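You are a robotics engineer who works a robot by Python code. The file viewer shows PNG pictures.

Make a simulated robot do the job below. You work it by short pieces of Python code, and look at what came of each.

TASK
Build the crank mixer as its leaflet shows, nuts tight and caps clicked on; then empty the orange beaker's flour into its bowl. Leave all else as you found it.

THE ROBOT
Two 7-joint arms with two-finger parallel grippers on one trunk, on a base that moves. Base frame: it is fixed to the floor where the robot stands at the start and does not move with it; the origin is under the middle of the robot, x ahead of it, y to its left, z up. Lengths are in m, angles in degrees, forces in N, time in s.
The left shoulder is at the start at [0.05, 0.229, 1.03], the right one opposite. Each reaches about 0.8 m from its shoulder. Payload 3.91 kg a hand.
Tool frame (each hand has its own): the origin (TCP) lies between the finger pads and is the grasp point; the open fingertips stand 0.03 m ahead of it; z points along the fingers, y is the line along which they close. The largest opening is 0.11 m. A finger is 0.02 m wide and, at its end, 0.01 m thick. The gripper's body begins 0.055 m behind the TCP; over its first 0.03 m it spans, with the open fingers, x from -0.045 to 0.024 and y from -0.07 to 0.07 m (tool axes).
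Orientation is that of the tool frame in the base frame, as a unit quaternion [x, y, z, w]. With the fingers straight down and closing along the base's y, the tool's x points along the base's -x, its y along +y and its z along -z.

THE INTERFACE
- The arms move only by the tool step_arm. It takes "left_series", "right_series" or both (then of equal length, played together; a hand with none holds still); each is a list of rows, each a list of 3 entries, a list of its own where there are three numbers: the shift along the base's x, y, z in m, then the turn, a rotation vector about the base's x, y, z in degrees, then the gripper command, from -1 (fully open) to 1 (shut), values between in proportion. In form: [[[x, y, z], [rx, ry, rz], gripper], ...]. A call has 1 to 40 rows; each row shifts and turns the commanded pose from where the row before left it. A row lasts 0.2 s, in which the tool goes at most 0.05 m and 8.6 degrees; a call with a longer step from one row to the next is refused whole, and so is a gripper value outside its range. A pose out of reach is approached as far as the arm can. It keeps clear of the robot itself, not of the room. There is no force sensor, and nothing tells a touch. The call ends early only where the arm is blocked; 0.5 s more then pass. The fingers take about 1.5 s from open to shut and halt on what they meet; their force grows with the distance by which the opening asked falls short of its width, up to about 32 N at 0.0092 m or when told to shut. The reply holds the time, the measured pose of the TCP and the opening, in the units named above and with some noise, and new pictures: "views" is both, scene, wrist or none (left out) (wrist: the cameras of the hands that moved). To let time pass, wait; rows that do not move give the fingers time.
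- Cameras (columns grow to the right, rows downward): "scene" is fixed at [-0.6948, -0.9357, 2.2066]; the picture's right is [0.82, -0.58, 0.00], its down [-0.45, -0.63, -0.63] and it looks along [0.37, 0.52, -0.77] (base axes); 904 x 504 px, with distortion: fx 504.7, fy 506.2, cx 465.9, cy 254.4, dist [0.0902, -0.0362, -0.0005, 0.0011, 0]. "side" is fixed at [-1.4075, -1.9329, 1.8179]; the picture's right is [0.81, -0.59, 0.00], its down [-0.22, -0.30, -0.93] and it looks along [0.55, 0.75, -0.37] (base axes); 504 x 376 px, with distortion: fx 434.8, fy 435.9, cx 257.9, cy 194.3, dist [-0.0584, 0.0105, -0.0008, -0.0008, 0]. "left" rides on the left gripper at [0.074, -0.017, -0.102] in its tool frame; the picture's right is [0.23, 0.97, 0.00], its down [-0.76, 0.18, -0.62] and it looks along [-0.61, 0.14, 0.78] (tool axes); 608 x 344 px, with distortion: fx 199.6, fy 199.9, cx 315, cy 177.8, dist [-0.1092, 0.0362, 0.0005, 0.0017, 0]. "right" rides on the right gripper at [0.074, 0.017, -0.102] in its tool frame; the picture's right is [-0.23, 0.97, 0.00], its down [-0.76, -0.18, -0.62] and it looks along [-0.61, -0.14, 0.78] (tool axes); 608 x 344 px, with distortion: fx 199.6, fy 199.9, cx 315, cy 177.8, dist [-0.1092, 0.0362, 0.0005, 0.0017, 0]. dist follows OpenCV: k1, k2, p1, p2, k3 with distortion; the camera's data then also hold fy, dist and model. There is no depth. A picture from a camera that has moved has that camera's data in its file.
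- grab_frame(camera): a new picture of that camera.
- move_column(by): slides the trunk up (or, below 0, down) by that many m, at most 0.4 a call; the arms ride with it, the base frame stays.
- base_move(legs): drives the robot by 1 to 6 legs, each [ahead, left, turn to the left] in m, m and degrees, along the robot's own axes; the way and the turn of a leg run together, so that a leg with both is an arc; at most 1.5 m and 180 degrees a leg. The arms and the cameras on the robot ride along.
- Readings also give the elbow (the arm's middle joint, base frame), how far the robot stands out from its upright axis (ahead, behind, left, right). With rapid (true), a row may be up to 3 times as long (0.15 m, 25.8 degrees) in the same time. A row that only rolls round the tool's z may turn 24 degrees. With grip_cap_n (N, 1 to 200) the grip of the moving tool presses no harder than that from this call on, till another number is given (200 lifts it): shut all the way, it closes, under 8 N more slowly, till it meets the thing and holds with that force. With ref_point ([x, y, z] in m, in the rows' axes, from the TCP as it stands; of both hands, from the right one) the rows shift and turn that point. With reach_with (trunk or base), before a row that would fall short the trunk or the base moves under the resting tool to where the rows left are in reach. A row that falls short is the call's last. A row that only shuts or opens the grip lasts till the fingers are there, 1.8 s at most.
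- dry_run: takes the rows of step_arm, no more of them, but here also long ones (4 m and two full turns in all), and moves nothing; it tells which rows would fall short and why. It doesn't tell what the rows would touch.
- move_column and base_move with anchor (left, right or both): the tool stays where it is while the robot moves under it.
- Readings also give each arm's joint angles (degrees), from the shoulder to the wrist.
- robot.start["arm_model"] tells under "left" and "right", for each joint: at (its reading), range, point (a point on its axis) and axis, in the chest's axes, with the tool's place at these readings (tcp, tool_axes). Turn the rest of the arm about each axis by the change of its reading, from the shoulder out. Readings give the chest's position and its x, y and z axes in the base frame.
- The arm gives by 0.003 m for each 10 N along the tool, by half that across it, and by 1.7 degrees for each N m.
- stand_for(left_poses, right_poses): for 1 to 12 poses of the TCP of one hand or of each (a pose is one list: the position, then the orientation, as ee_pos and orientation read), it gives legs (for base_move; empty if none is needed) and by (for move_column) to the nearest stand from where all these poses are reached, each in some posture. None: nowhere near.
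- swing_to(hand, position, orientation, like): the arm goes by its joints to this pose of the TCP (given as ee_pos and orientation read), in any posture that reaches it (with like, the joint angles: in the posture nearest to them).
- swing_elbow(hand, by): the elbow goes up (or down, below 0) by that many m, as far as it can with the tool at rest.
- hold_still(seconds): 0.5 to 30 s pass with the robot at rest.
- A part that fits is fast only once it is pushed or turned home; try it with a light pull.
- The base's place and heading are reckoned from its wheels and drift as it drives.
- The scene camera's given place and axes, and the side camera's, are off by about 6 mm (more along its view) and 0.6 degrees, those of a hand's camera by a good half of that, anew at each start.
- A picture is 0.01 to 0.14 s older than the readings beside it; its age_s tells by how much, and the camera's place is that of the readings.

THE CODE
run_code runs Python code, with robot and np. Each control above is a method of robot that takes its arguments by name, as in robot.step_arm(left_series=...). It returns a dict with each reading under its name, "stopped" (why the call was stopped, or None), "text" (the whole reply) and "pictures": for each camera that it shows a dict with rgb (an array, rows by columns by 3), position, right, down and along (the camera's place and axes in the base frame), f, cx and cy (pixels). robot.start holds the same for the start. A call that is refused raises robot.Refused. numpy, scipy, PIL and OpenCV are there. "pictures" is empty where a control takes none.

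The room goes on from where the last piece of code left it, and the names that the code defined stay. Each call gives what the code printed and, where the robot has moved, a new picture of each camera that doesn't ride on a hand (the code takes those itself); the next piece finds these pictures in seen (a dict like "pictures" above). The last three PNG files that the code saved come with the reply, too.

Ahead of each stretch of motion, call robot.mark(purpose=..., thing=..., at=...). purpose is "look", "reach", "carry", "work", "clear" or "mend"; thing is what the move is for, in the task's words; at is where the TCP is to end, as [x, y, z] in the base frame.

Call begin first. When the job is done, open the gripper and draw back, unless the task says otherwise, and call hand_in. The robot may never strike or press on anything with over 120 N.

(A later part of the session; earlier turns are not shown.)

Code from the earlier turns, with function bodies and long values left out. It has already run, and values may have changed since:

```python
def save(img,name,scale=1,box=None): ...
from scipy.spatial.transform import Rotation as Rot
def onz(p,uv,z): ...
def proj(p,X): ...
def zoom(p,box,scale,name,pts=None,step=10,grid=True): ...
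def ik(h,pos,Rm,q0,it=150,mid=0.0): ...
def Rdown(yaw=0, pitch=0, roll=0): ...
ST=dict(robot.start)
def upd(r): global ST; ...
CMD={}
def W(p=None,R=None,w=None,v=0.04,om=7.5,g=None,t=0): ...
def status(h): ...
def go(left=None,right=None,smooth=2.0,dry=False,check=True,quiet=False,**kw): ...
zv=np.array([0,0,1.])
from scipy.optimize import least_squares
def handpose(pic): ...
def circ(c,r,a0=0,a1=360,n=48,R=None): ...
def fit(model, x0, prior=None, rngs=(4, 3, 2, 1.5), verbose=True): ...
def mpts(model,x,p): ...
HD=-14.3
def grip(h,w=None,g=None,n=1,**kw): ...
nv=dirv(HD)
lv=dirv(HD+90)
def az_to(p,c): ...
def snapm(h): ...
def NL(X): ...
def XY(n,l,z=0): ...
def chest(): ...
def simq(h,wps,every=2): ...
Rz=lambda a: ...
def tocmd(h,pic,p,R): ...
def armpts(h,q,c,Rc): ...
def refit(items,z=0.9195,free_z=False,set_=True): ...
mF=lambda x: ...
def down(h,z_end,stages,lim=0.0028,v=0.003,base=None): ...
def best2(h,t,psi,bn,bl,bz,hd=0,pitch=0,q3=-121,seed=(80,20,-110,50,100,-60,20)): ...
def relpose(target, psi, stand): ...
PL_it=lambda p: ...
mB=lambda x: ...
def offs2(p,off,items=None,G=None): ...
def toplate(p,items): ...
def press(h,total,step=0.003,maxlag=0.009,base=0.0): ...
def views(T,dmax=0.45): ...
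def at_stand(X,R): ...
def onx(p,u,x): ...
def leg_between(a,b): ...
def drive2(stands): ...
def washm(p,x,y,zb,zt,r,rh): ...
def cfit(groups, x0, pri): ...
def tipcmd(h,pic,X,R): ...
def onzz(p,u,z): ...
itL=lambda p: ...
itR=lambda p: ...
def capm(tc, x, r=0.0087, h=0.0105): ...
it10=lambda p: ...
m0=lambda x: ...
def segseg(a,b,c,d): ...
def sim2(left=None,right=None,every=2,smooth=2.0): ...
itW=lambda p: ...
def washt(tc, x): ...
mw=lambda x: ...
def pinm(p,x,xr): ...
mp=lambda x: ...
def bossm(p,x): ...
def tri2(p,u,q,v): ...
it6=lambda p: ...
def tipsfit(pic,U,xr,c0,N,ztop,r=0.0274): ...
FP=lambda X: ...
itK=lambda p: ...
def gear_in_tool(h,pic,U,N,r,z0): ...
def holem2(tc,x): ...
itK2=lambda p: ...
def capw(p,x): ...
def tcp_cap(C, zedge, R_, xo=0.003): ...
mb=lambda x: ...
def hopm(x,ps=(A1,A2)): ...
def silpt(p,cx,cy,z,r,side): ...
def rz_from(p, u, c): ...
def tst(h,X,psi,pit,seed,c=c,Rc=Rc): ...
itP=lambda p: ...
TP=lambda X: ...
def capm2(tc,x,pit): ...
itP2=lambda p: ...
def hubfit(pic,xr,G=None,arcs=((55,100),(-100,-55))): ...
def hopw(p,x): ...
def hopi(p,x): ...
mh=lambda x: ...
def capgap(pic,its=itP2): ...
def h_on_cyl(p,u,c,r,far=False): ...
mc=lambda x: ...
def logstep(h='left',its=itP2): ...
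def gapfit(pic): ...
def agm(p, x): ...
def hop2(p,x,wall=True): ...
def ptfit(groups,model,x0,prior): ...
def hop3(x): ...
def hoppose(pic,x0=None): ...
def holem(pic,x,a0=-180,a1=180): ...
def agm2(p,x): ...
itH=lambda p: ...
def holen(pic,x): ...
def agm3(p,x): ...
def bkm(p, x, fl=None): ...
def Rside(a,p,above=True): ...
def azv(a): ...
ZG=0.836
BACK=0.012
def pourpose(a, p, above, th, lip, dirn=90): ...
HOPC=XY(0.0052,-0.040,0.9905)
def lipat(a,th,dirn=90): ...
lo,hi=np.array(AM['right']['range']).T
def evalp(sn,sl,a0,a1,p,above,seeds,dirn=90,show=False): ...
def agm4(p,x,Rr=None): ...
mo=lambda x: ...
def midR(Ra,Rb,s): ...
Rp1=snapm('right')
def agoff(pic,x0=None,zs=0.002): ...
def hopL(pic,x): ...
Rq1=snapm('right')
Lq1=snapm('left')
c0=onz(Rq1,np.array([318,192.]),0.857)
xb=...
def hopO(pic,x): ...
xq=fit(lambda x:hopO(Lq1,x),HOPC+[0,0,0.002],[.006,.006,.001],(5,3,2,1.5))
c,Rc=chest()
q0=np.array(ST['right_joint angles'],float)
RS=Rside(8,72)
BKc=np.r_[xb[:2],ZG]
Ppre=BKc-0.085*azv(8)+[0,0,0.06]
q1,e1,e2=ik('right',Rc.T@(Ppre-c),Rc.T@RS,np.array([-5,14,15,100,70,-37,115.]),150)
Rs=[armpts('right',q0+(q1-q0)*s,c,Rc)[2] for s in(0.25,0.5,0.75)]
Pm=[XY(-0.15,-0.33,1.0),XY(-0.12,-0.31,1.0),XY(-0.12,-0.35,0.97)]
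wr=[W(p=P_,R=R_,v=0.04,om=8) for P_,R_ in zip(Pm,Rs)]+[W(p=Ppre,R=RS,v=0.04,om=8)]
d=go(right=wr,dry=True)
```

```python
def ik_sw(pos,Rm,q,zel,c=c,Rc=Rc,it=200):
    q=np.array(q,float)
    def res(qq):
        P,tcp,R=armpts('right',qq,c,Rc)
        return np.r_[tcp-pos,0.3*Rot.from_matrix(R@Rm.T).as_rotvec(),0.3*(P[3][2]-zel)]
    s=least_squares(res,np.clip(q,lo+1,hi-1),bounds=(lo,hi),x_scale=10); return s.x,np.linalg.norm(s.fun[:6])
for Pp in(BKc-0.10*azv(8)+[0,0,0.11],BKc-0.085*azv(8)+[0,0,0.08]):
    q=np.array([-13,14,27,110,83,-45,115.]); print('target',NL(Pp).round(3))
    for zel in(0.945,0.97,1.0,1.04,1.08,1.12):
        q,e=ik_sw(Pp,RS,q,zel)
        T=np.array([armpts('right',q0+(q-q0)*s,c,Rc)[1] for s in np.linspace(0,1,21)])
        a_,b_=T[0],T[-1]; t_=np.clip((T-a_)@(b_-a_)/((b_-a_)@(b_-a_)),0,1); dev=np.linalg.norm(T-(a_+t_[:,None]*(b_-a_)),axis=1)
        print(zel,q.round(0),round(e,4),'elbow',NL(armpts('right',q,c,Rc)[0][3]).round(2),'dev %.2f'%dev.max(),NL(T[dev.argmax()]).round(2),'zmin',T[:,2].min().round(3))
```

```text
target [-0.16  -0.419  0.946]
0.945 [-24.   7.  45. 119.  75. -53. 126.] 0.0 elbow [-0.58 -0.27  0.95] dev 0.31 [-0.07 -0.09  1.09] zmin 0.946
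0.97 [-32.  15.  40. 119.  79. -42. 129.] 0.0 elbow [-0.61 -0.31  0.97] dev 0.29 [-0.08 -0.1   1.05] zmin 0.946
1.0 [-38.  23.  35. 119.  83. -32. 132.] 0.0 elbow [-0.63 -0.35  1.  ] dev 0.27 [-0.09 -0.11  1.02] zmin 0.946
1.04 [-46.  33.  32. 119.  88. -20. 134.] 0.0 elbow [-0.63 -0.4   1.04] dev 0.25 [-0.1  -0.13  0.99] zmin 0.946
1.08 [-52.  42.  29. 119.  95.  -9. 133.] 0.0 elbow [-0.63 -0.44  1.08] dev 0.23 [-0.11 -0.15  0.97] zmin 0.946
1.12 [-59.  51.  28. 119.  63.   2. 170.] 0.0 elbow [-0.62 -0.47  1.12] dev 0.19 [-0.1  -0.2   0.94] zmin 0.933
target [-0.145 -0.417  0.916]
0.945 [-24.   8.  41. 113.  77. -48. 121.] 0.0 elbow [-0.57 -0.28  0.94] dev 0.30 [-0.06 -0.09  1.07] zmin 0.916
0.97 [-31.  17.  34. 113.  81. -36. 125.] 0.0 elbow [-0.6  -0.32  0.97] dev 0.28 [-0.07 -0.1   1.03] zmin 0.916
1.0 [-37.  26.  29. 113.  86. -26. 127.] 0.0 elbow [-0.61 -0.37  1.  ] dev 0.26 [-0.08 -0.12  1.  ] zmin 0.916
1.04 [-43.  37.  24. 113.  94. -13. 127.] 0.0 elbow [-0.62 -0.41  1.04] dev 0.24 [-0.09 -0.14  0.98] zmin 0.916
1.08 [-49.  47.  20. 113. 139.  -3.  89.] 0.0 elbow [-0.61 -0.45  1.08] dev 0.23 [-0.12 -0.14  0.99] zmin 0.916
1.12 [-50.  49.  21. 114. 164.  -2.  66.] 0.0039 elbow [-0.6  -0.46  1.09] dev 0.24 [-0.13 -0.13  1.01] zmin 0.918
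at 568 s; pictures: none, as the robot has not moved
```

```python
R0c=CMD['right'][1]
rv=Rot.from_matrix(RS@R0c.T).as_rotvec(); ang=np.linalg.norm(rv); print(np.degrees(ang),(Rz(-HD)@rv/ang).round(2))
if rv[2]>0: rv=rv/ang*(ang-2*np.pi)
def devof(qa,qb):
    T=np.array([armpts('right',qa+(qb-qa)*s,c,Rc)[1] for s in np.linspace(0,1,21)])
    a_,b_=T[0],T[-1]; t_=np.clip((T-a_)@(b_-a_)/((b_-a_)@(b_-a_)),0,1); dev=np.linalg.norm(T-(a_+t_[:,None]*(b_-a_)),axis=1); return dev.max(),NL(T[dev.argmax()]).round(2),T[:,2].min().round(3)
cand={}
for s in(0.35,0.5,0.65):
    Rm=Rot.from_rotvec(rv*s).as_matrix()@R0c
    for Pm_ in((-0.15,-0.37,0.985),(-0.12,-0.33,1.0)):
        for zel in(1.08,1.02):
            q,e=ik_sw(XY(*Pm_),Rm,[30,50,-25,118,85,-62,80],zel); cand[(s,Pm_,zel)]=(q,Rm)
            print(s,Pm_,zel,(Rz(-HD)@Rm[:,2]).round(2),q.round(0),round(e,4),devof(q0,q))
```

```text
169.24292832303257 [ 0.55  0.01 -0.83]
0.35 (-0.15, -0.37, 0.985) 1.08 [ 0.16  0.55 -0.82] [-12.  60.  19. 107.  95. -89.  65.] 0.0 (np.float64(0.08467763077349236), array([-0.12, -0.29,  1.  ]), np.float64(0.985))
0.35 (-0.15, -0.37, 0.985) 1.02 [ 0.16  0.55 -0.82] [  -3.   46.   24.  107.   84. -104.   64.] 0.0 (np.float64(0.11743204903452566), array([-0.1 , -0.27,  1.03]), np.float64(0.985))
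0.35 (-0.12, -0.33, 1.0) 1.08 [ 0.16  0.55 -0.82] [  3.  60.   6. 108.  93. -87.  72.] 0.0 (np.float64(0.04812238602615857), array([-0.11, -0.28,  1.01]), np.float64(0.994))
0.35 (-0.12, -0.33, 1.0) 1.02 [ 0.16  0.55 -0.82] [   7.   45.   14.  108.   82. -103.   72.] 0.0 (np.float64(0.08140284980997722), array([-0.1 , -0.26,  1.03]), np.float64(0.994))
0.5 (-0.15, -0.37, 0.985) 1.08 [ 0.38  0.63 -0.68] [-27.  57.  30. 110. 102. -72.  77.] 0.0 (np.float64(0.11817471099407621), array([-0.13, -0.25,  1.  ]), np.float64(0.985))
0.5 (-0.15, -0.37, 0.985) 1.02 [ 0.38  0.63 -0.68] [-15.  45.  32. 110.  92. -87.  79.] 0.0 (np.float64(0.14423641905429918), array([-0.11, -0.24,  1.02]), np.float64(0.985))
0.5 (-0.12, -0.33, 1.0) 1.08 [ 0.38  0.63 -0.68] [-16.  60.  19. 112.  99. -69.  86.] 0.0 (np.float64(0.07863712762750213), array([-0.12, -0.25,  1.  ]), np.float64(0.994))
0.5 (-0.12, -0.33, 1.0) 1.02 [ 0.38  0.63 -0.68] [ -7.  46.  22. 112.  89. -84.  87.] 0.0 (np.float64(0.10540788038420432), array([-0.1 , -0.23,  1.03]), np.float64(0.994))
0.65 (-0.15, -0.37, 0.985) 1.08 [ 0.6   0.6  -0.53] [-39.  52.  35. 115. 107. -54.  90.] 0.0 (np.float64(0.16087170018780053), array([-0.13, -0.21,  0.99]), np.float64(0.985))
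0.65 (-0.15, -0.37, 0.985) 1.02 [ 0.6   0.6  -0.53] [-27.  40.  36. 115.  96. -69.  93.] 0.0 (np.float64(0.1833320558491228), array([-0.11, -0.19,  1.02]), np.float64(0.985))
0.65 (-0.12, -0.33, 1.0) 1.08 [ 0.6   0.6  -0.53] [-31.  56.  27. 118.  99. -50. 101.] 0.0 (np.float64(0.11891190749385404), array([-0.12, -0.21,  1.  ]), np.float64(0.989))
0.65 (-0.12, -0.33, 1.0) 1.02 [ 0.6   0.6  -0.53] [-21.  43.  28. 118.  90. -64. 103.] 0.0 (np.float64(0.1428649341817943), array([-0.11, -0.19,  1.02]), np.float64(0.994))
at 568 s; pictures: none, as the robot has not moved
```

```python
Rm=Rot.from_rotvec(rv*0.42).as_matrix()@R0c; Pm_=XY(-0.145,-0.37,0.985)
qm,e=ik_sw(Pm_,Rm,[-5,46,24,107,84,-95,70],1.03); print(qm.round(0),devof(q0,qm))
robot.mark(purpose='reach',thing='orange beaker',at=[float(v) for v in BKc-BACK*RS[:,2]])
r=upd(robot.swing_to(hand='right',position=[float(v) for v in Pm_],orientation=[float(v) for v in Rot.from_matrix(Rm).as_quat()],like=[float(v) for v in qm]))
print(r['stopped']); CMD['right']=(Pm_.copy(),Rm.copy()); status('right'); status('left'); print(NL(chest()[0]))
Ppre=BKc-0.085*azv(8)+[0,0,0.045]
wr=[W(p=XY(-0.15,-0.40,0.95),R=Rot.from_rotvec(rv*0.75).as_matrix()@R0c,om=8),W(p=Ppre,R=RS,om=8)]
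simq('right',wr,2); go(right=wr,dry=True)
```

```text
[ -9.  48.  26. 107.  90. -94.  71.] (np.float64(0.12015582115610464), array([-0.11, -0.26,  1.02]), np.float64(0.985))
None
right at [ 0.3906 -0.7639  0.9857] meas-cmd mm [-1.5  0.5  0.7] rot [ 0.1 -0.1 -0.1] w 0.0854 q [ -9.  48.  26. 108.  90. -93.  71.] t 572.7
left at [ 0.5162 -0.178   1.0619] meas-cmd mm [-0.6  3.6  1.9] rot [-0.   0.2  0.1] w 0.0497 q [ 108.   63. -107.  139. -105.   78. -103.] t 572.7
[-0.5202  0.0092  1.2309]
[-0.145 -0.37   0.985] [-15.  56.  24. 107.  96. -85.  71.] elbow [-0.49 -0.48  1.06] 0.0
[-0.146 -0.374  0.98 ] [-19.  55.  27. 107.  98. -80.  73.] elbow [-0.5  -0.48  1.06] 0.0
[-0.147 -0.382  0.971] [-23.  47.  32. 107.  98. -76.  79.] elbow [-0.53 -0.46  1.04] 0.0
[-0.148 -0.39   0.961] [-25.  39.  36. 108.  96. -72.  86.] elbow [-0.55 -0.42  1.01] 0.0
[-0.15  -0.398  0.951] [-25.  30.  39. 109.  93. -68.  93.] elbow [-0.56 -0.39  0.99] 0.0
[-0.148 -0.405  0.93 ] [-24.  21.  40. 109.  89. -62. 100.] elbow [-0.57 -0.34  0.96] 0.0
[-0.147 -0.411  0.905] [-23.  13.  41. 108.  84. -56. 106.] elbow [-0.57 -0.3   0.95] 0.0
[-0.145 -0.416  0.884] [-22.   6.  40. 108.  80. -49. 112.] elbow [-0.57 -0.27  0.94] 0.0
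[-0.145 -0.417  0.881] [-22.   6.  40. 107.  80. -48. 113.] elbow [-0.57 -0.26  0.94] 0.0
15 rows; every row is in reach
at 573 s; pictures: scene, side
```

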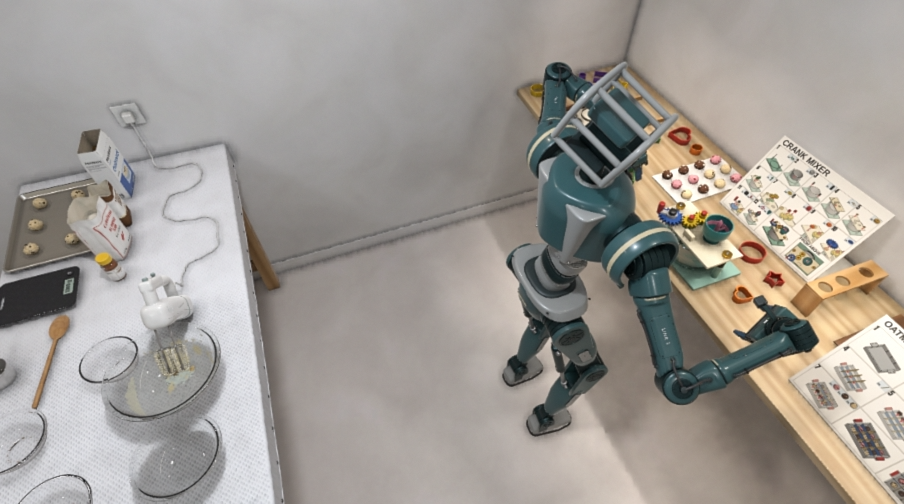

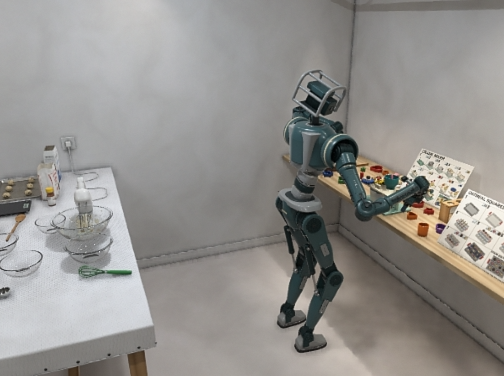

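```python
def boxpts(x0,x1,y0,y1,z0,z1,d=0.005):
    g=np.stack(np.meshgrid(*[np.linspace(a,b,max(2,int(np.ceil((b-a)/d))+1)) for a,b in((x0,x1),(y0,y1),(z0,z1))],indexing='ij'),-1).reshape(-1,3)
    m=np.isclose(g,[x0,y0,z0]).any(1)|np.isclose(g,[x1,y1,z1]).any(1); return g[m]
def handpts(w):
    F=[];
    for s in(1,-1):
        for z0,z1,t in((0.012,0.032,0.011),(-0.055,0.012,0.021)):
            b=boxpts(-0.01,0.01,w/2,w/2+t,z0,z1,0.003); b[:,1]*=s; F.append(b)
    return {'fing':np.vstack(F),'body':boxpts(-0.045,0.024,-0.07,0.07,-0.085,-0.055),'back':boxpts(-0.05,0.05,-0.07,0.07,-0.16,-0.085,0.01),'cam':boxpts(0.05,0.10,-0.01,0.045,-0.135,-0.09,0.008)}
CY={'hop':(0.0052,-0.040,0.0414,0.92,0.9905),'stem':(0.0052,-0.040,0.005,0.95,1.008),'rc1':(-0.024,0.0395,0.012,0.92,0.963),'rc2':(0.024,0.0395,0.012,0.92,0.963),'crank':(-0.093,0.116,0.012,0.92,0.982),'nut':(0,-0.118,0.018,0.9,0.938),'blk':(-0.06,-0.009,0.022,0.9,0.942),'plate':(0,0,0.16,0.8,0.92)}
def dist_obs(X):
    Y=NL(X); o={}
    for k,(n_,l_,r_,z0,z1) in CY.items():
        dr=np.maximum(np.hypot(Y[:,0]-n_,Y[:,1]-l_)-r_,0); dz=np.maximum(np.maximum(Y[:,2]-z1,z0-Y[:,2]),0); o[k]=np.hypot(dr,dz).min()
    k=min(o,key=o.get); return '%s %.0f'%(k,o[k]*1000)
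def lipat(a,th,dirn=90): return HOPC-azv(a+dirn)*np.interp(th,[0,60,100,130],[0.022,0.018,0.018,0.020])+zv*np.interp(th,[0,30,55,75,95,130],[0.075,0.062,0.044,0.035,0.029,0.025])
HPt=handpts(0.052)
for pp in(72,76):
    R0_=Rside(8,pp); P0=BKc-BACK*R0_[:,2]
    print('pitch',pp,'lowest over shelf',{k:round(float(min([z for n_,l_,z in NL(P0+v@R0_.T) if n_>-0.133]+[1])),3) for k,v in handpts(0.085).items()})
    bk=np.vstack([circ([0,0,z],np.interp(z,[0.801,0.857],[0.0243,0.0272]),n=48) for z in np.linspace(0.801,0.857,15)])+np.r_[BKc[:2],0]; bkT=(bk-P0)@R0_
    for a1 in(70,):
        for th in(0,30,45,55,65,75,90,105,120,135):
            P_,R_=pourpose(a1,pp,True,th,lipat(a1,th))
            print(a1,th,NL(P_).round(3),{k:dist_obs(P_+v@R_.T) for k,v in list(HPt.items())+[('beaker',bkT)]})
```

```text
pitch 72 lowest over shelf {'fing': 0.82, 'body': 0.814, 'back': 0.895, 'cam': 0.922}
70 0 [ 0.047 -0.067  1.048] {'fing': 'stem 25', 'body': 'hop 48', 'back': 'hop 76', 'cam': 'hop 142', 'beaker': 'hop 19'}
70 30 [ 0.05  -0.069  1.051] {'fing': 'stem 15', 'body': 'hop 35', 'back': 'nut 63', 'cam': 'hop 127', 'beaker': 'hop 17'}
70 45 [ 0.049 -0.068  1.049] {'fing': 'stem 14', 'body': 'hop 29', 'back': 'nut 48', 'cam': 'hop 112', 'beaker': 'hop 23'}
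70 55 [ 0.046 -0.067  1.047] {'fing': 'hop 10', 'body': 'hop 24', 'back': 'nut 42', 'cam': 'hop 101', 'beaker': 'hop 25'}
70 65 [ 0.044 -0.066  1.047] {'fing': 'hop 8', 'body': 'hop 20', 'back': 'nut 41', 'cam': 'hop 91', 'beaker': 'stem 25'}
70 75 [ 0.04  -0.065  1.047] {'fing': 'hop 8', 'body': 'hop 17', 'back': 'nut 41', 'cam': 'hop 81', 'beaker': 'stem 22'}
70 90 [ 0.034 -0.063  1.048] {'fing': 'hop 11', 'body': 'hop 15', 'back': 'nut 40', 'cam': 'hop 69', 'beaker': 'stem 18'}
70 105 [ 0.028 -0.06   1.049] {'fing': 'hop 8', 'body': 'hop 15', 'back': 'nut 31', 'cam': 'hop 58', 'beaker': 'stem 17'}
70 120 [ 0.021 -0.058  1.049] {'fing': 'hop 9', 'body': 'hop 16', 'back': 'nut 18', 'cam': 'hop 51', 'beaker': 'stem 17'}
70 135 [ 0.014 -0.055  1.047] {'fing': 'hop 12', 'body': 'hop 16', 'back': 'nut 5', 'cam': 'plate 23', 'beaker': 'stem 17'}
pitch 76 lowest over shelf {'fing': 0.821, 'body': 0.809, 'back': 0.908, 'cam': 0.944}
70 0 [ 0.047 -0.068  1.047] {'fing': 'stem 26', 'body': 'hop 44', 'back': 'hop 71', 'cam': 'hop 138', 'beaker': 'hop 19'}
70 30 [ 0.05  -0.069  1.05 ] {'fing': 'stem 15', 'body': 'hop 33', 'back': 'nut 56', 'cam': 'hop 124', 'beaker': 'hop 17'}
70 45 [ 0.049 -0.068  1.048] {'fing': 'stem 14', 'body': 'hop 28', 'back': 'nut 43', 'cam': 'hop 110', 'beaker': 'hop 23'}
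70 55 [ 0.047 -0.068  1.046] {'fing': 'hop 10', 'body': 'hop 24', 'back': 'nut 38', 'cam': 'hop 100', 'beaker': 'hop 25'}
70 65 [ 0.044 -0.067  1.047] {'fing': 'hop 8', 'body': 'hop 21', 'back': 'nut 39', 'cam': 'hop 91', 'beaker': 'stem 25'}
70 75 [ 0.041 -0.065  1.047] {'fing': 'hop 8', 'body': 'hop 19', 'back': 'nut 40', 'cam': 'hop 82', 'beaker': 'stem 22'}
70 90 [ 0.035 -0.063  1.048] {'fing': 'hop 11', 'body': 'hop 18', 'back': 'nut 40', 'cam': 'hop 70', 'beaker': 'stem 18'}
70 105 [ 0.028 -0.061  1.049] {'fing': 'hop 9', 'body': 'hop 18', 'back': 'nut 32', 'cam': 'hop 61', 'beaker': 'stem 17'}
70 120 [ 0.021 -0.058  1.049] {'fing': 'hop 11', 'body': 'hop 19', 'back': 'nut 18', 'cam': 'hop 54', 'beaker': 'stem 17'}
70 135 [ 0.014 -0.056  1.047] {'fing': 'hop 14', 'body': 'hop 20', 'back': 'nut 9', 'cam': 'plate 29', 'beaker': 'stem 17'}
at 573 s; pictures: none, as the robot has not moved
```

```python
go(right=wr)
Rq2=snapm('right')
xb2=fit(lambda x:bkm(Rq2,x,None),xb,[.005,.005,.003,.001,.001,.001,.001],(5,3,2,1.5)); print('beaker',NL(xb2[:3]).round(4))
zoom(Rq2,(0,0,608,344),2.3,'r.png',mpts(lambda x:bkm(Rq2,x,None),xb2,Rq2),step=50)
```

```text
right at [ 0.3829 -0.8092  0.8806] meas-cmd mm [ 1.3  0.7 -0.4] rot [-0.2 -0.2  0.1] w 0.0854 q [-19.   2.  43. 107.  77. -52. 111.] t 576.2
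snap 310 right pose-cmd mm [ 1.7  0.5 -0.3] [-0.1  -0.27  0.04]
fit [ 0.4687 -0.8162  0.8572  0.0272  0.0244  0.0249  0.8223] sd mm [0.48 0.1  0.37 0.22 0.19 0.32 1.  ] n 74 med px 0.14
beaker [-0.0585 -0.4028  0.8572]
at 576 s; pictures: scene, side, r.png
```

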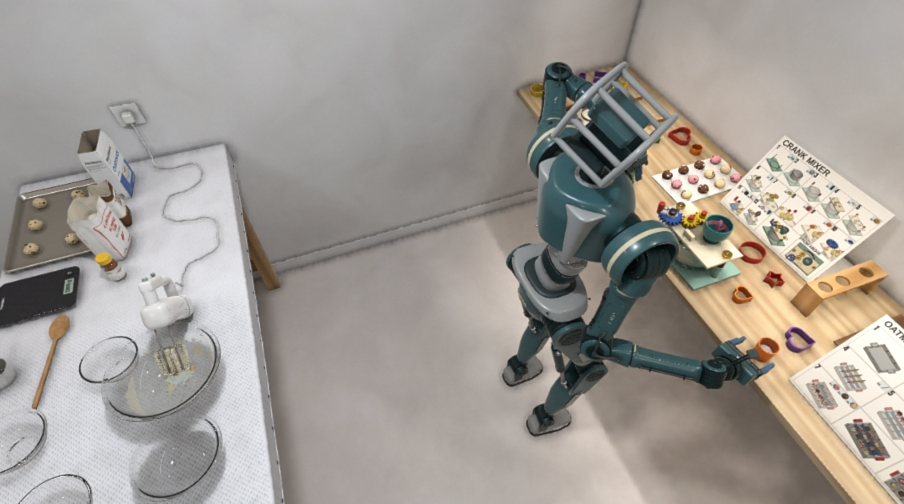

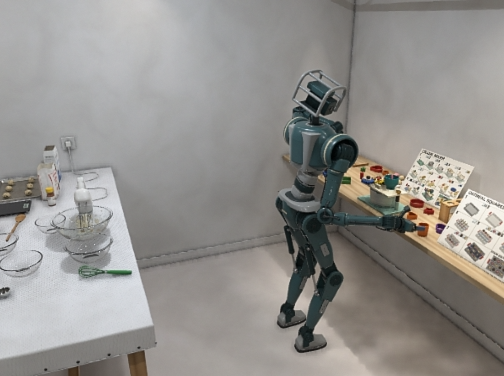

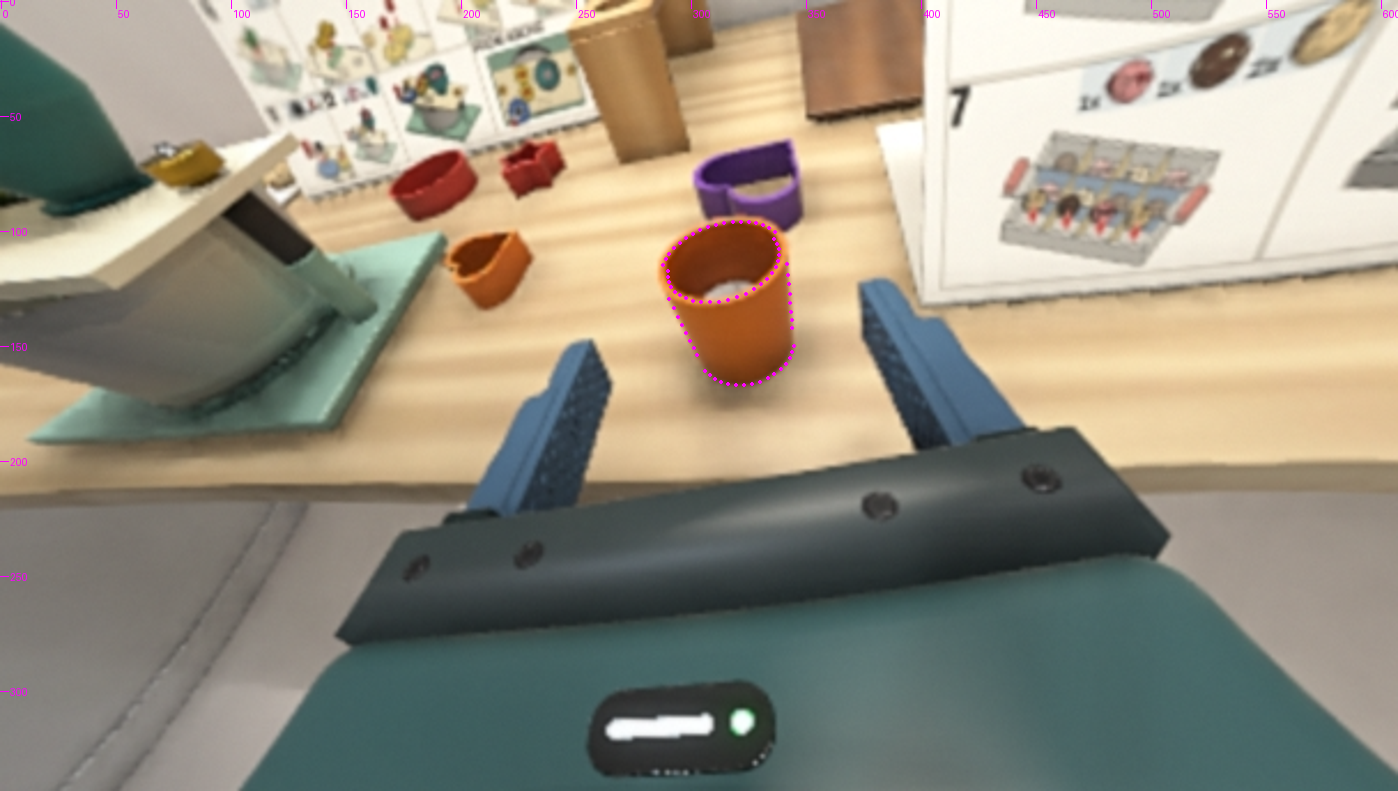

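```python
BKc=np.r_[xb2[:2],0.8365]; Pg=BKc-BACK*RS[:,2]
Pg_c,RS_c=tocmd('right',Rq2,Pg,RS); Pg_c=Pg+0.6*(Pg_c-Pg)
A1=70
seq=[W(p=Pg),W(p=Pg+[0,0,0.08]),W(p=XY(-0.03,-0.27,1.03),R=Rside(40,72))]+[W(*pourpose(A1,72,True,th,lipat(A1,th))) for th in(0,30,55,75,95,110,125)]
go(right=seq,dry=True); simq('right',seq,4)
go(right=[W(p=Pg_c-0.03*azv(8)+[0,0,0.012],R=RS_c,w=0.078,v=0.02),W(p=Pg_c,v=0.012)])
Rq3=snapm('right')
def bkm2(p,x):
    a=az_to(p,[x[0],x[1],0])
    return [(p,circ(x[:3],x[4],0,360,40)),(p,circ(x[:3],x[3],a+100,a+260,20))]
xb3=fit(lambda x:bkm2(Rq3,x),xb2[:5],[.004,.004,.003,.0003,.0003],(4,3,2,1.5)); hp,hR=handpose(Rq3); print('beaker',NL(xb3[:3]).round(4),'grip point in tool',(hR.T@(xb3[:3]-[0,0,0.0205]-hp)).round(4))
zoom(Rq3,(200,30,440,230),4.5,'r.png',mpts(lambda x:bkm2(Rq3,x),xb3,Rq3))
```

```text
33 rows; every row is in reach
[-0.145 -0.417  0.881] [-20.   3.  43. 107.  78. -51. 112.] elbow [-0.56 -0.25  0.94] 0.0
[-0.07  -0.404  0.873] [-10.   6.  35.  99.  70. -46. 116.] elbow [-0.5  -0.27  0.93] 0.0
[-0.045 -0.321  0.989] [ -3.  14.  28. 113.  67. -65. 132.] elbow [-0.46 -0.3   0.93] 0.0
[ 0.002 -0.185  1.038] [ 15.  17.   8. 106.  72. -73. 134.] elbow [-0.37 -0.31  0.95] 0.0
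[ 0.048 -0.068  1.049] [ 32.  13. -10.  89.  75. -71. 122.] elbow [-0.29 -0.28  0.98] 0.0
[ 0.049 -0.068  1.05 ] [ 27.  16. -13.  95.  72. -59.  98.] elbow [-0.31 -0.3   0.97] 0.0
[ 0.043 -0.066  1.047] [ 22.  17. -15.  98.  74. -46.  68.] elbow [-0.34 -0.3   0.96] 0.0
[ 0.032 -0.062  1.048] [ 18.  17. -16.  99.  85. -36.  29.] elbow [-0.36 -0.3   0.95] 0.0
[ 0.019 -0.057  1.048] [ 14.  12. -12.  97.  99. -40. -15.] elbow [-0.37 -0.28  0.94] 0.0
[ 0.019 -0.057  1.048] [ 14.  11. -11.  97.  99. -41. -18.] elbow [-0.37 -0.28  0.94] 0.0
right at [ 0.4556 -0.8149  0.8387] meas-cmd mm [-0.8  0.5 -1.7] rot [-0.  -0.4  0.1] w 0.0785 q [ -8.   4.  37.  93.  74. -47. 106.] t 578.2
snap 311 right pose-cmd mm [-0.   0.5 -1.9] [ 0.01 -0.43  0.14]
fit [ 0.4717 -0.8168  0.8559  0.026   0.0255] sd mm [0.76 0.1  0.68 0.22 0.21] n 60 med px 0.14
beaker [-0.0555 -0.4027  0.8559] grip point in tool [0.0018 0.0005 0.0156]
at 578 s; pictures: scene, side, r.png
```

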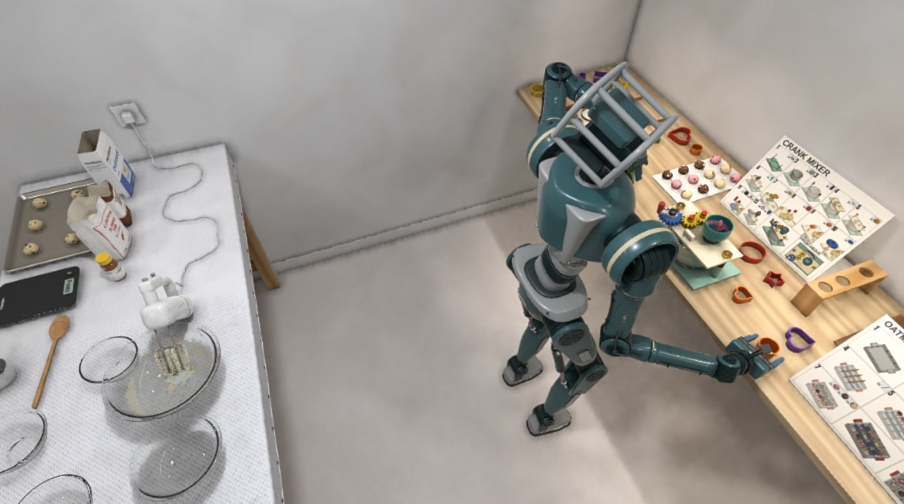

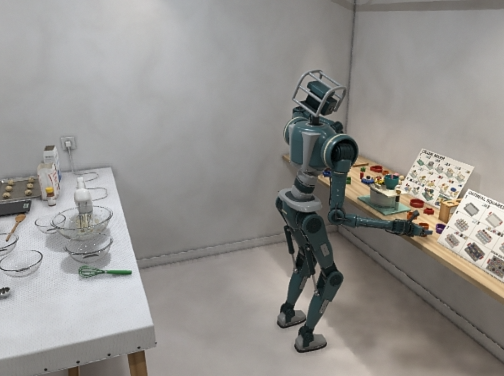

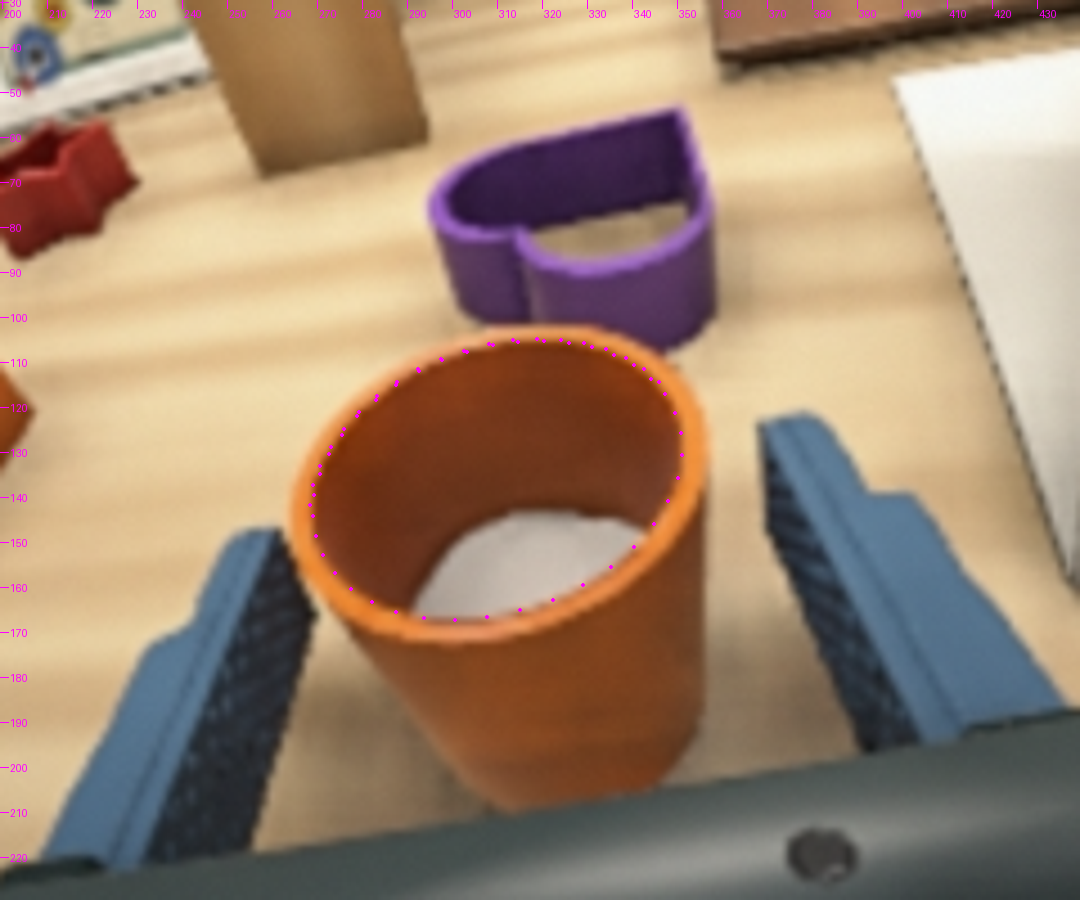

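```python
grip('right',g=1.0,n=2,grip_cap_n=22)
Rq4=snapm('right'); hp,hR=handpose(Rq4)
def bkm3(p,x):
    Rr=Rot.from_rotvec([x[3],x[4],0]).as_matrix()
    return [(p,circ(x[:3],0.0244,0,360,40,Rr))]
xb4=fit(lambda x:bkm3(Rq4,x),np.r_[xb2[:3]+[0,0,0.001],0,0],[.004,.004,.004,.002,.002],(3,2,1.5,1.2))
BO=hR.T@(xb4[:3]-hp); BAX=hR.T@zv; print('rim',NL(xb4[:3]).round(4),'in tool',BO.round(4),BAX.round(3))
GRASP=(CMD['right'][0].copy(),CMD['right'][1].copy(),hp.copy(),hR.copy())
zoom(Rq4,(200,30,440,230),4.5,'r.png',np.vstack([mpts(lambda x:bkm3(Rq4,x),xb4,Rq4),proj(Rq4,circ(xb4[:3],0.0272,n=40)),proj(Rq4,circ(xb4[:3]-[0,0,0.035],0.0228,n=40))]))
```

```text
right at [ 0.4551 -0.8145  0.839 ] meas-cmd mm [-1.3  0.9 -1.4] rot [0.3 0.1 0.2] w 0.0532 q [ -8.   4.  37.  93.  73. -47. 107.] t 579.6
snap 312 right pose-cmd mm [-0.9  0.9 -1.6] [0.31 0.06 0.21]
fit [ 0.4673 -0.8159  0.8597  0.0003  0.    ] sd mm [0.29 0.11 0.27 1.94 1.95] n 29 med px 0.06
rim [-0.06   -0.4029  0.8597] in tool [0.0236 0.0002 0.0047] [ 0.949 -0.007 -0.315]
at 580 s; pictures: scene, side, r.png
```

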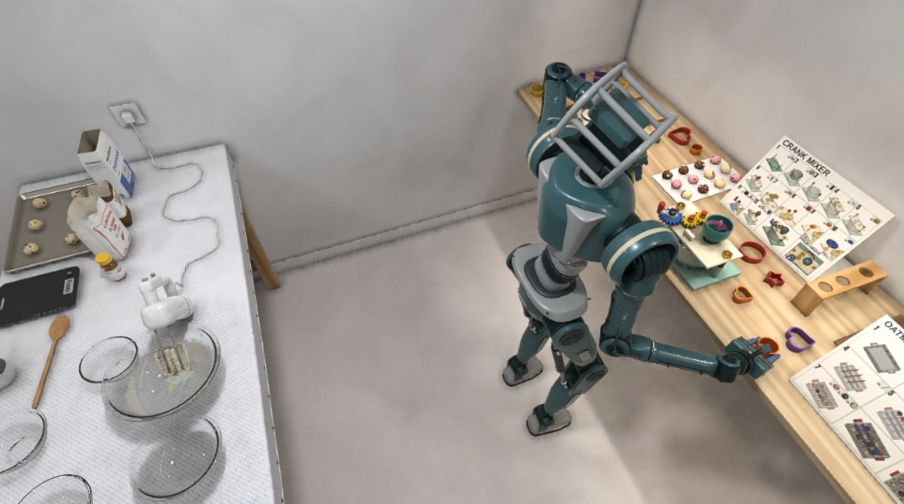

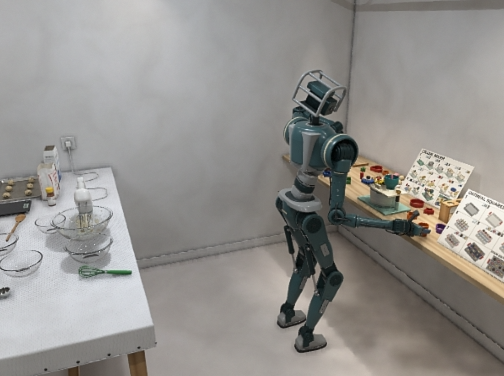

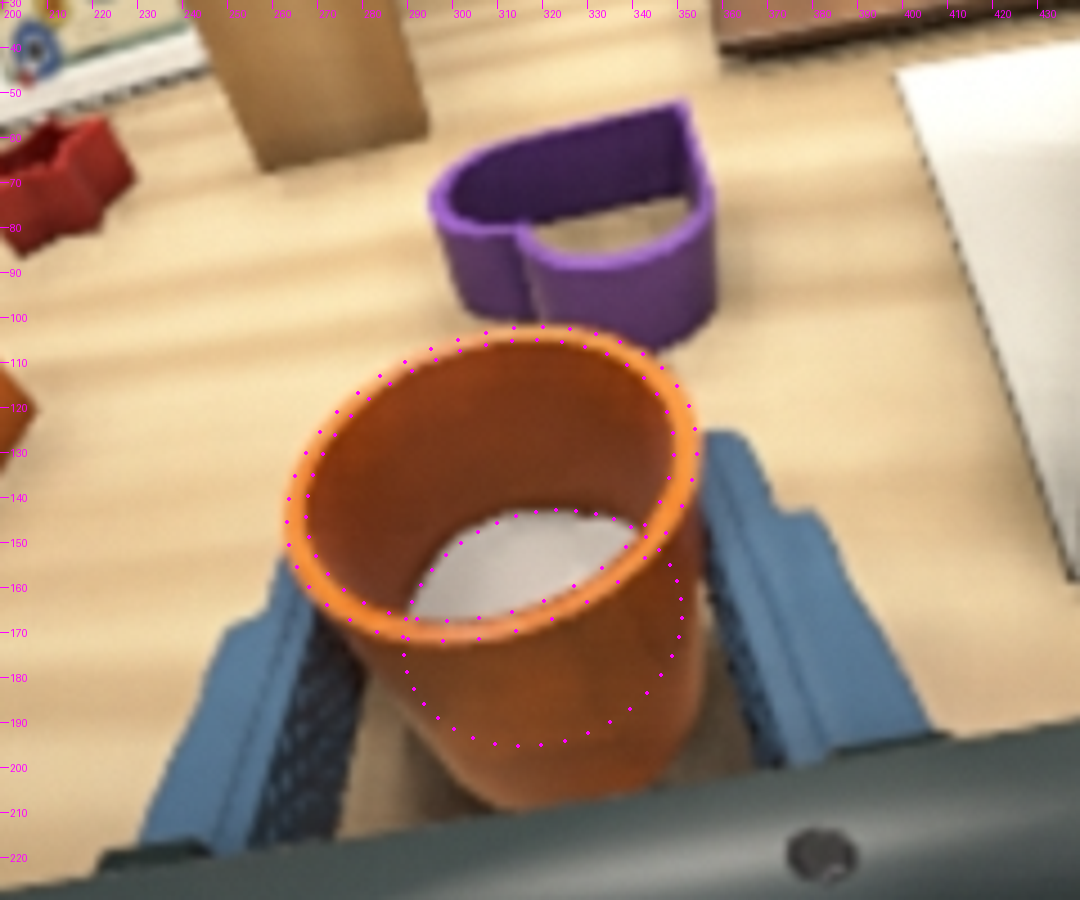

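```python
RUP0=GRASP[3]
def pp2(a,th,lip):
    u=azv(a+90); Q=Rot.from_rotvec(np.cross(zv,u)*np.radians(th)).as_matrix(); R_=Q@Rz(a-8)@RUP0
    return lip-Q@u*0.026-R_@BO,R_
def lipnow(pic,a=A1):
    hp,hR=handpose(pic); ax=hR@BAX; d=-zv+ax*(ax@zv); d/=np.linalg.norm(d)
    return hp+hR@BO+d*0.026,np.degrees(np.arccos(ax@zv)),np.degrees(np.arctan2(ax@lv,ax@nv))
pr,Rr_=CMD['right']
P20,R20=pp2(A1,20,HOPC-azv(A1+90)*0.035+zv*0.072)
robot.mark(purpose='carry',thing="orange beaker",at=[float(v) for v in P20])
wr=[W(p=pr+[0,0,0.02],v=0.012),W(p=pr+[0,0,0.09],v=0.025),W(p=XY(-0.02,-0.26,1.035),R=Rz(30)@RUP0,v=0.03,om=6),W(p=P20-azv(A1+70)*0.04+[0,0,0.003],R=Rz(A1-8-8)@RUP0,v=0.03,om=6),W(p=P20,R=R20,v=0.02,om=5)]
go(right=wr,smooth=2.5)
Rq5=snapm('right'); Lq5=snapm('left'); print(lipnow(Rq5),NL(lipnow(Rq5)[0]).round(4))
save(Rq5['rgb'],'r.png',2.2); zoom(Lq5,(0,60,260,260),4.5,'l.png')
```

```text
right at [ 0.6636 -0.5224  1.0501] meas-cmd mm [ 0.5  1.7 -1.5] rot [0.3 0.  0.2] w 0.0532 q [ 32.   7.  -4.  88.  68. -74. 108.] t 585.2
snap 313 right pose-cmd mm [ 1.3  2.  -1.2] [0.32 0.03 0.21]
snap 314 left pose-cmd mm [0.3 2.6 1.6] [-0.13  0.2   0.16]
(array([ 0.6445, -0.4954,  1.0615]), np.float64(19.804201765384878), np.float64(160.9111632084794)) [ 0.0388 -0.0502  1.0615]
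at 585 s; pictures: scene, side, r.png, l.png
```

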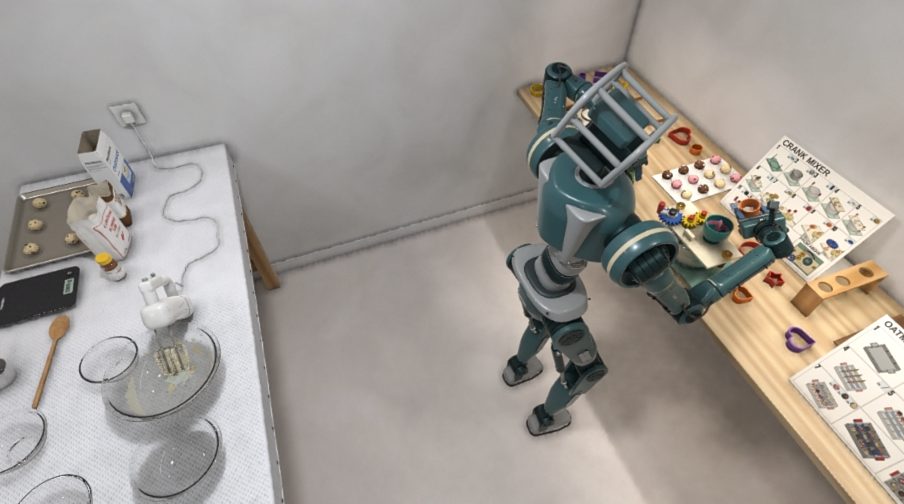

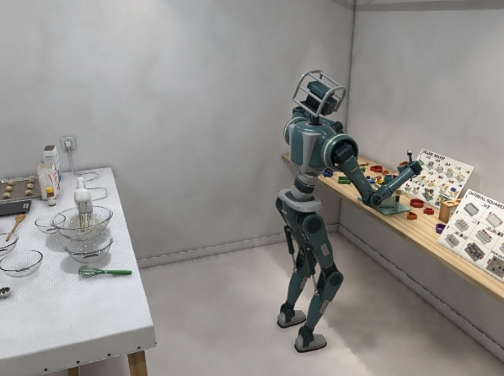

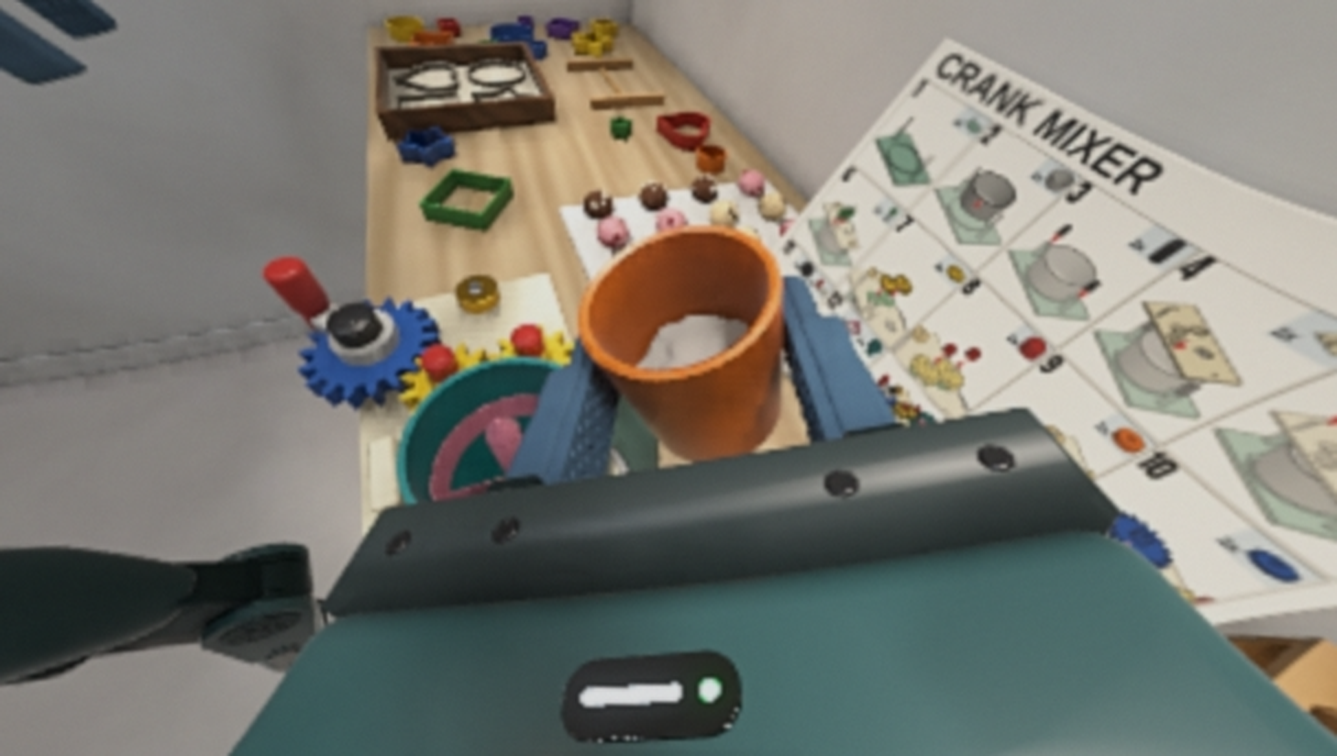

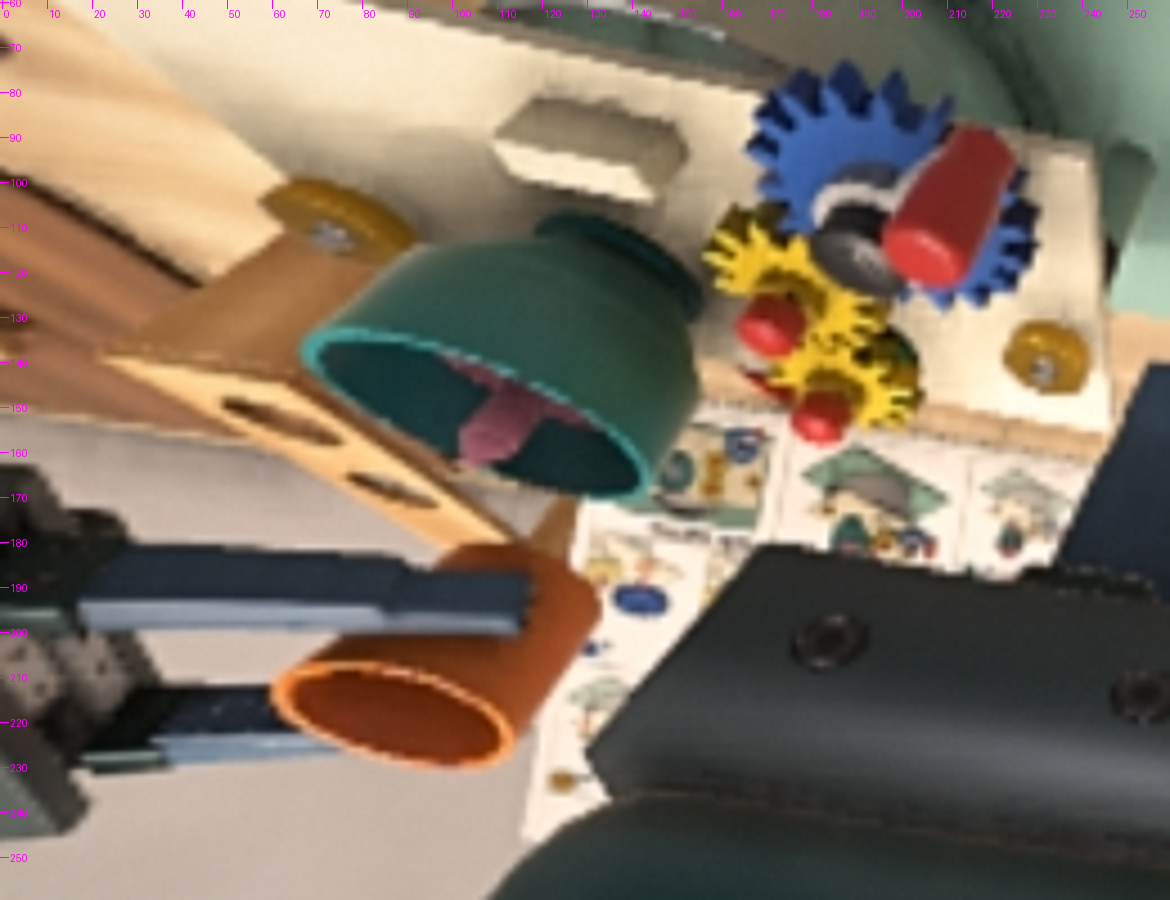

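```python
def hopR(pic,x,a0=60,a1=215):
    return [(pic,circ(x[:3],0.0383,HD+a0,HD+a1,30)),(pic,circ(x[:3],0.0414,HD+a0,HD+a1,30))]
zoom(Rq5,(165,140,300,245),8,'r.png',proj(Rq5,circ(HOPC,0.0383,n=60)))
xh5=fit(lambda x:hopR(Rq5,x,85,205),HOPC,[.005,.005,.0015],(4,2.5,1.5,1.2)); print('hopper by right',NL(xh5).round(4))
zoom(Rq5,(165,90,370,245),6,'a.png',np.vstack([mpts(lambda x:hopR(Rq5,x,85,205),xh5,Rq5),proj(Rq5,circ(handpose(Rq5)[0]+handpose(Rq5)[1]@BO,0.0244,n=40,R=Rot.align_vectors([handpose(Rq5)[1]@BAX],[zv])[0].as_matrix()))]))
hp,hR=handpose(Rq5); Rb_=Rot.align_vectors([hR@BAX],[zv])[0].as_matrix()
zoom(Lq5,(40,110,180,250),7,'l.png',np.vstack([proj(Lq5,circ(hp+hR@BO,0.0244,n=40,R=Rb_)),proj(Lq5,circ(xh5,0.0383,n=40))]))
```

```text
fit [ 0.6127 -0.4764  0.991 ] sd mm [0.22 1.04 1.23] n 50 med px 0.18
hopper by right [ 0.0035 -0.039   0.991 ]
at 585 s; pictures: r.png, a.png, l.png
```

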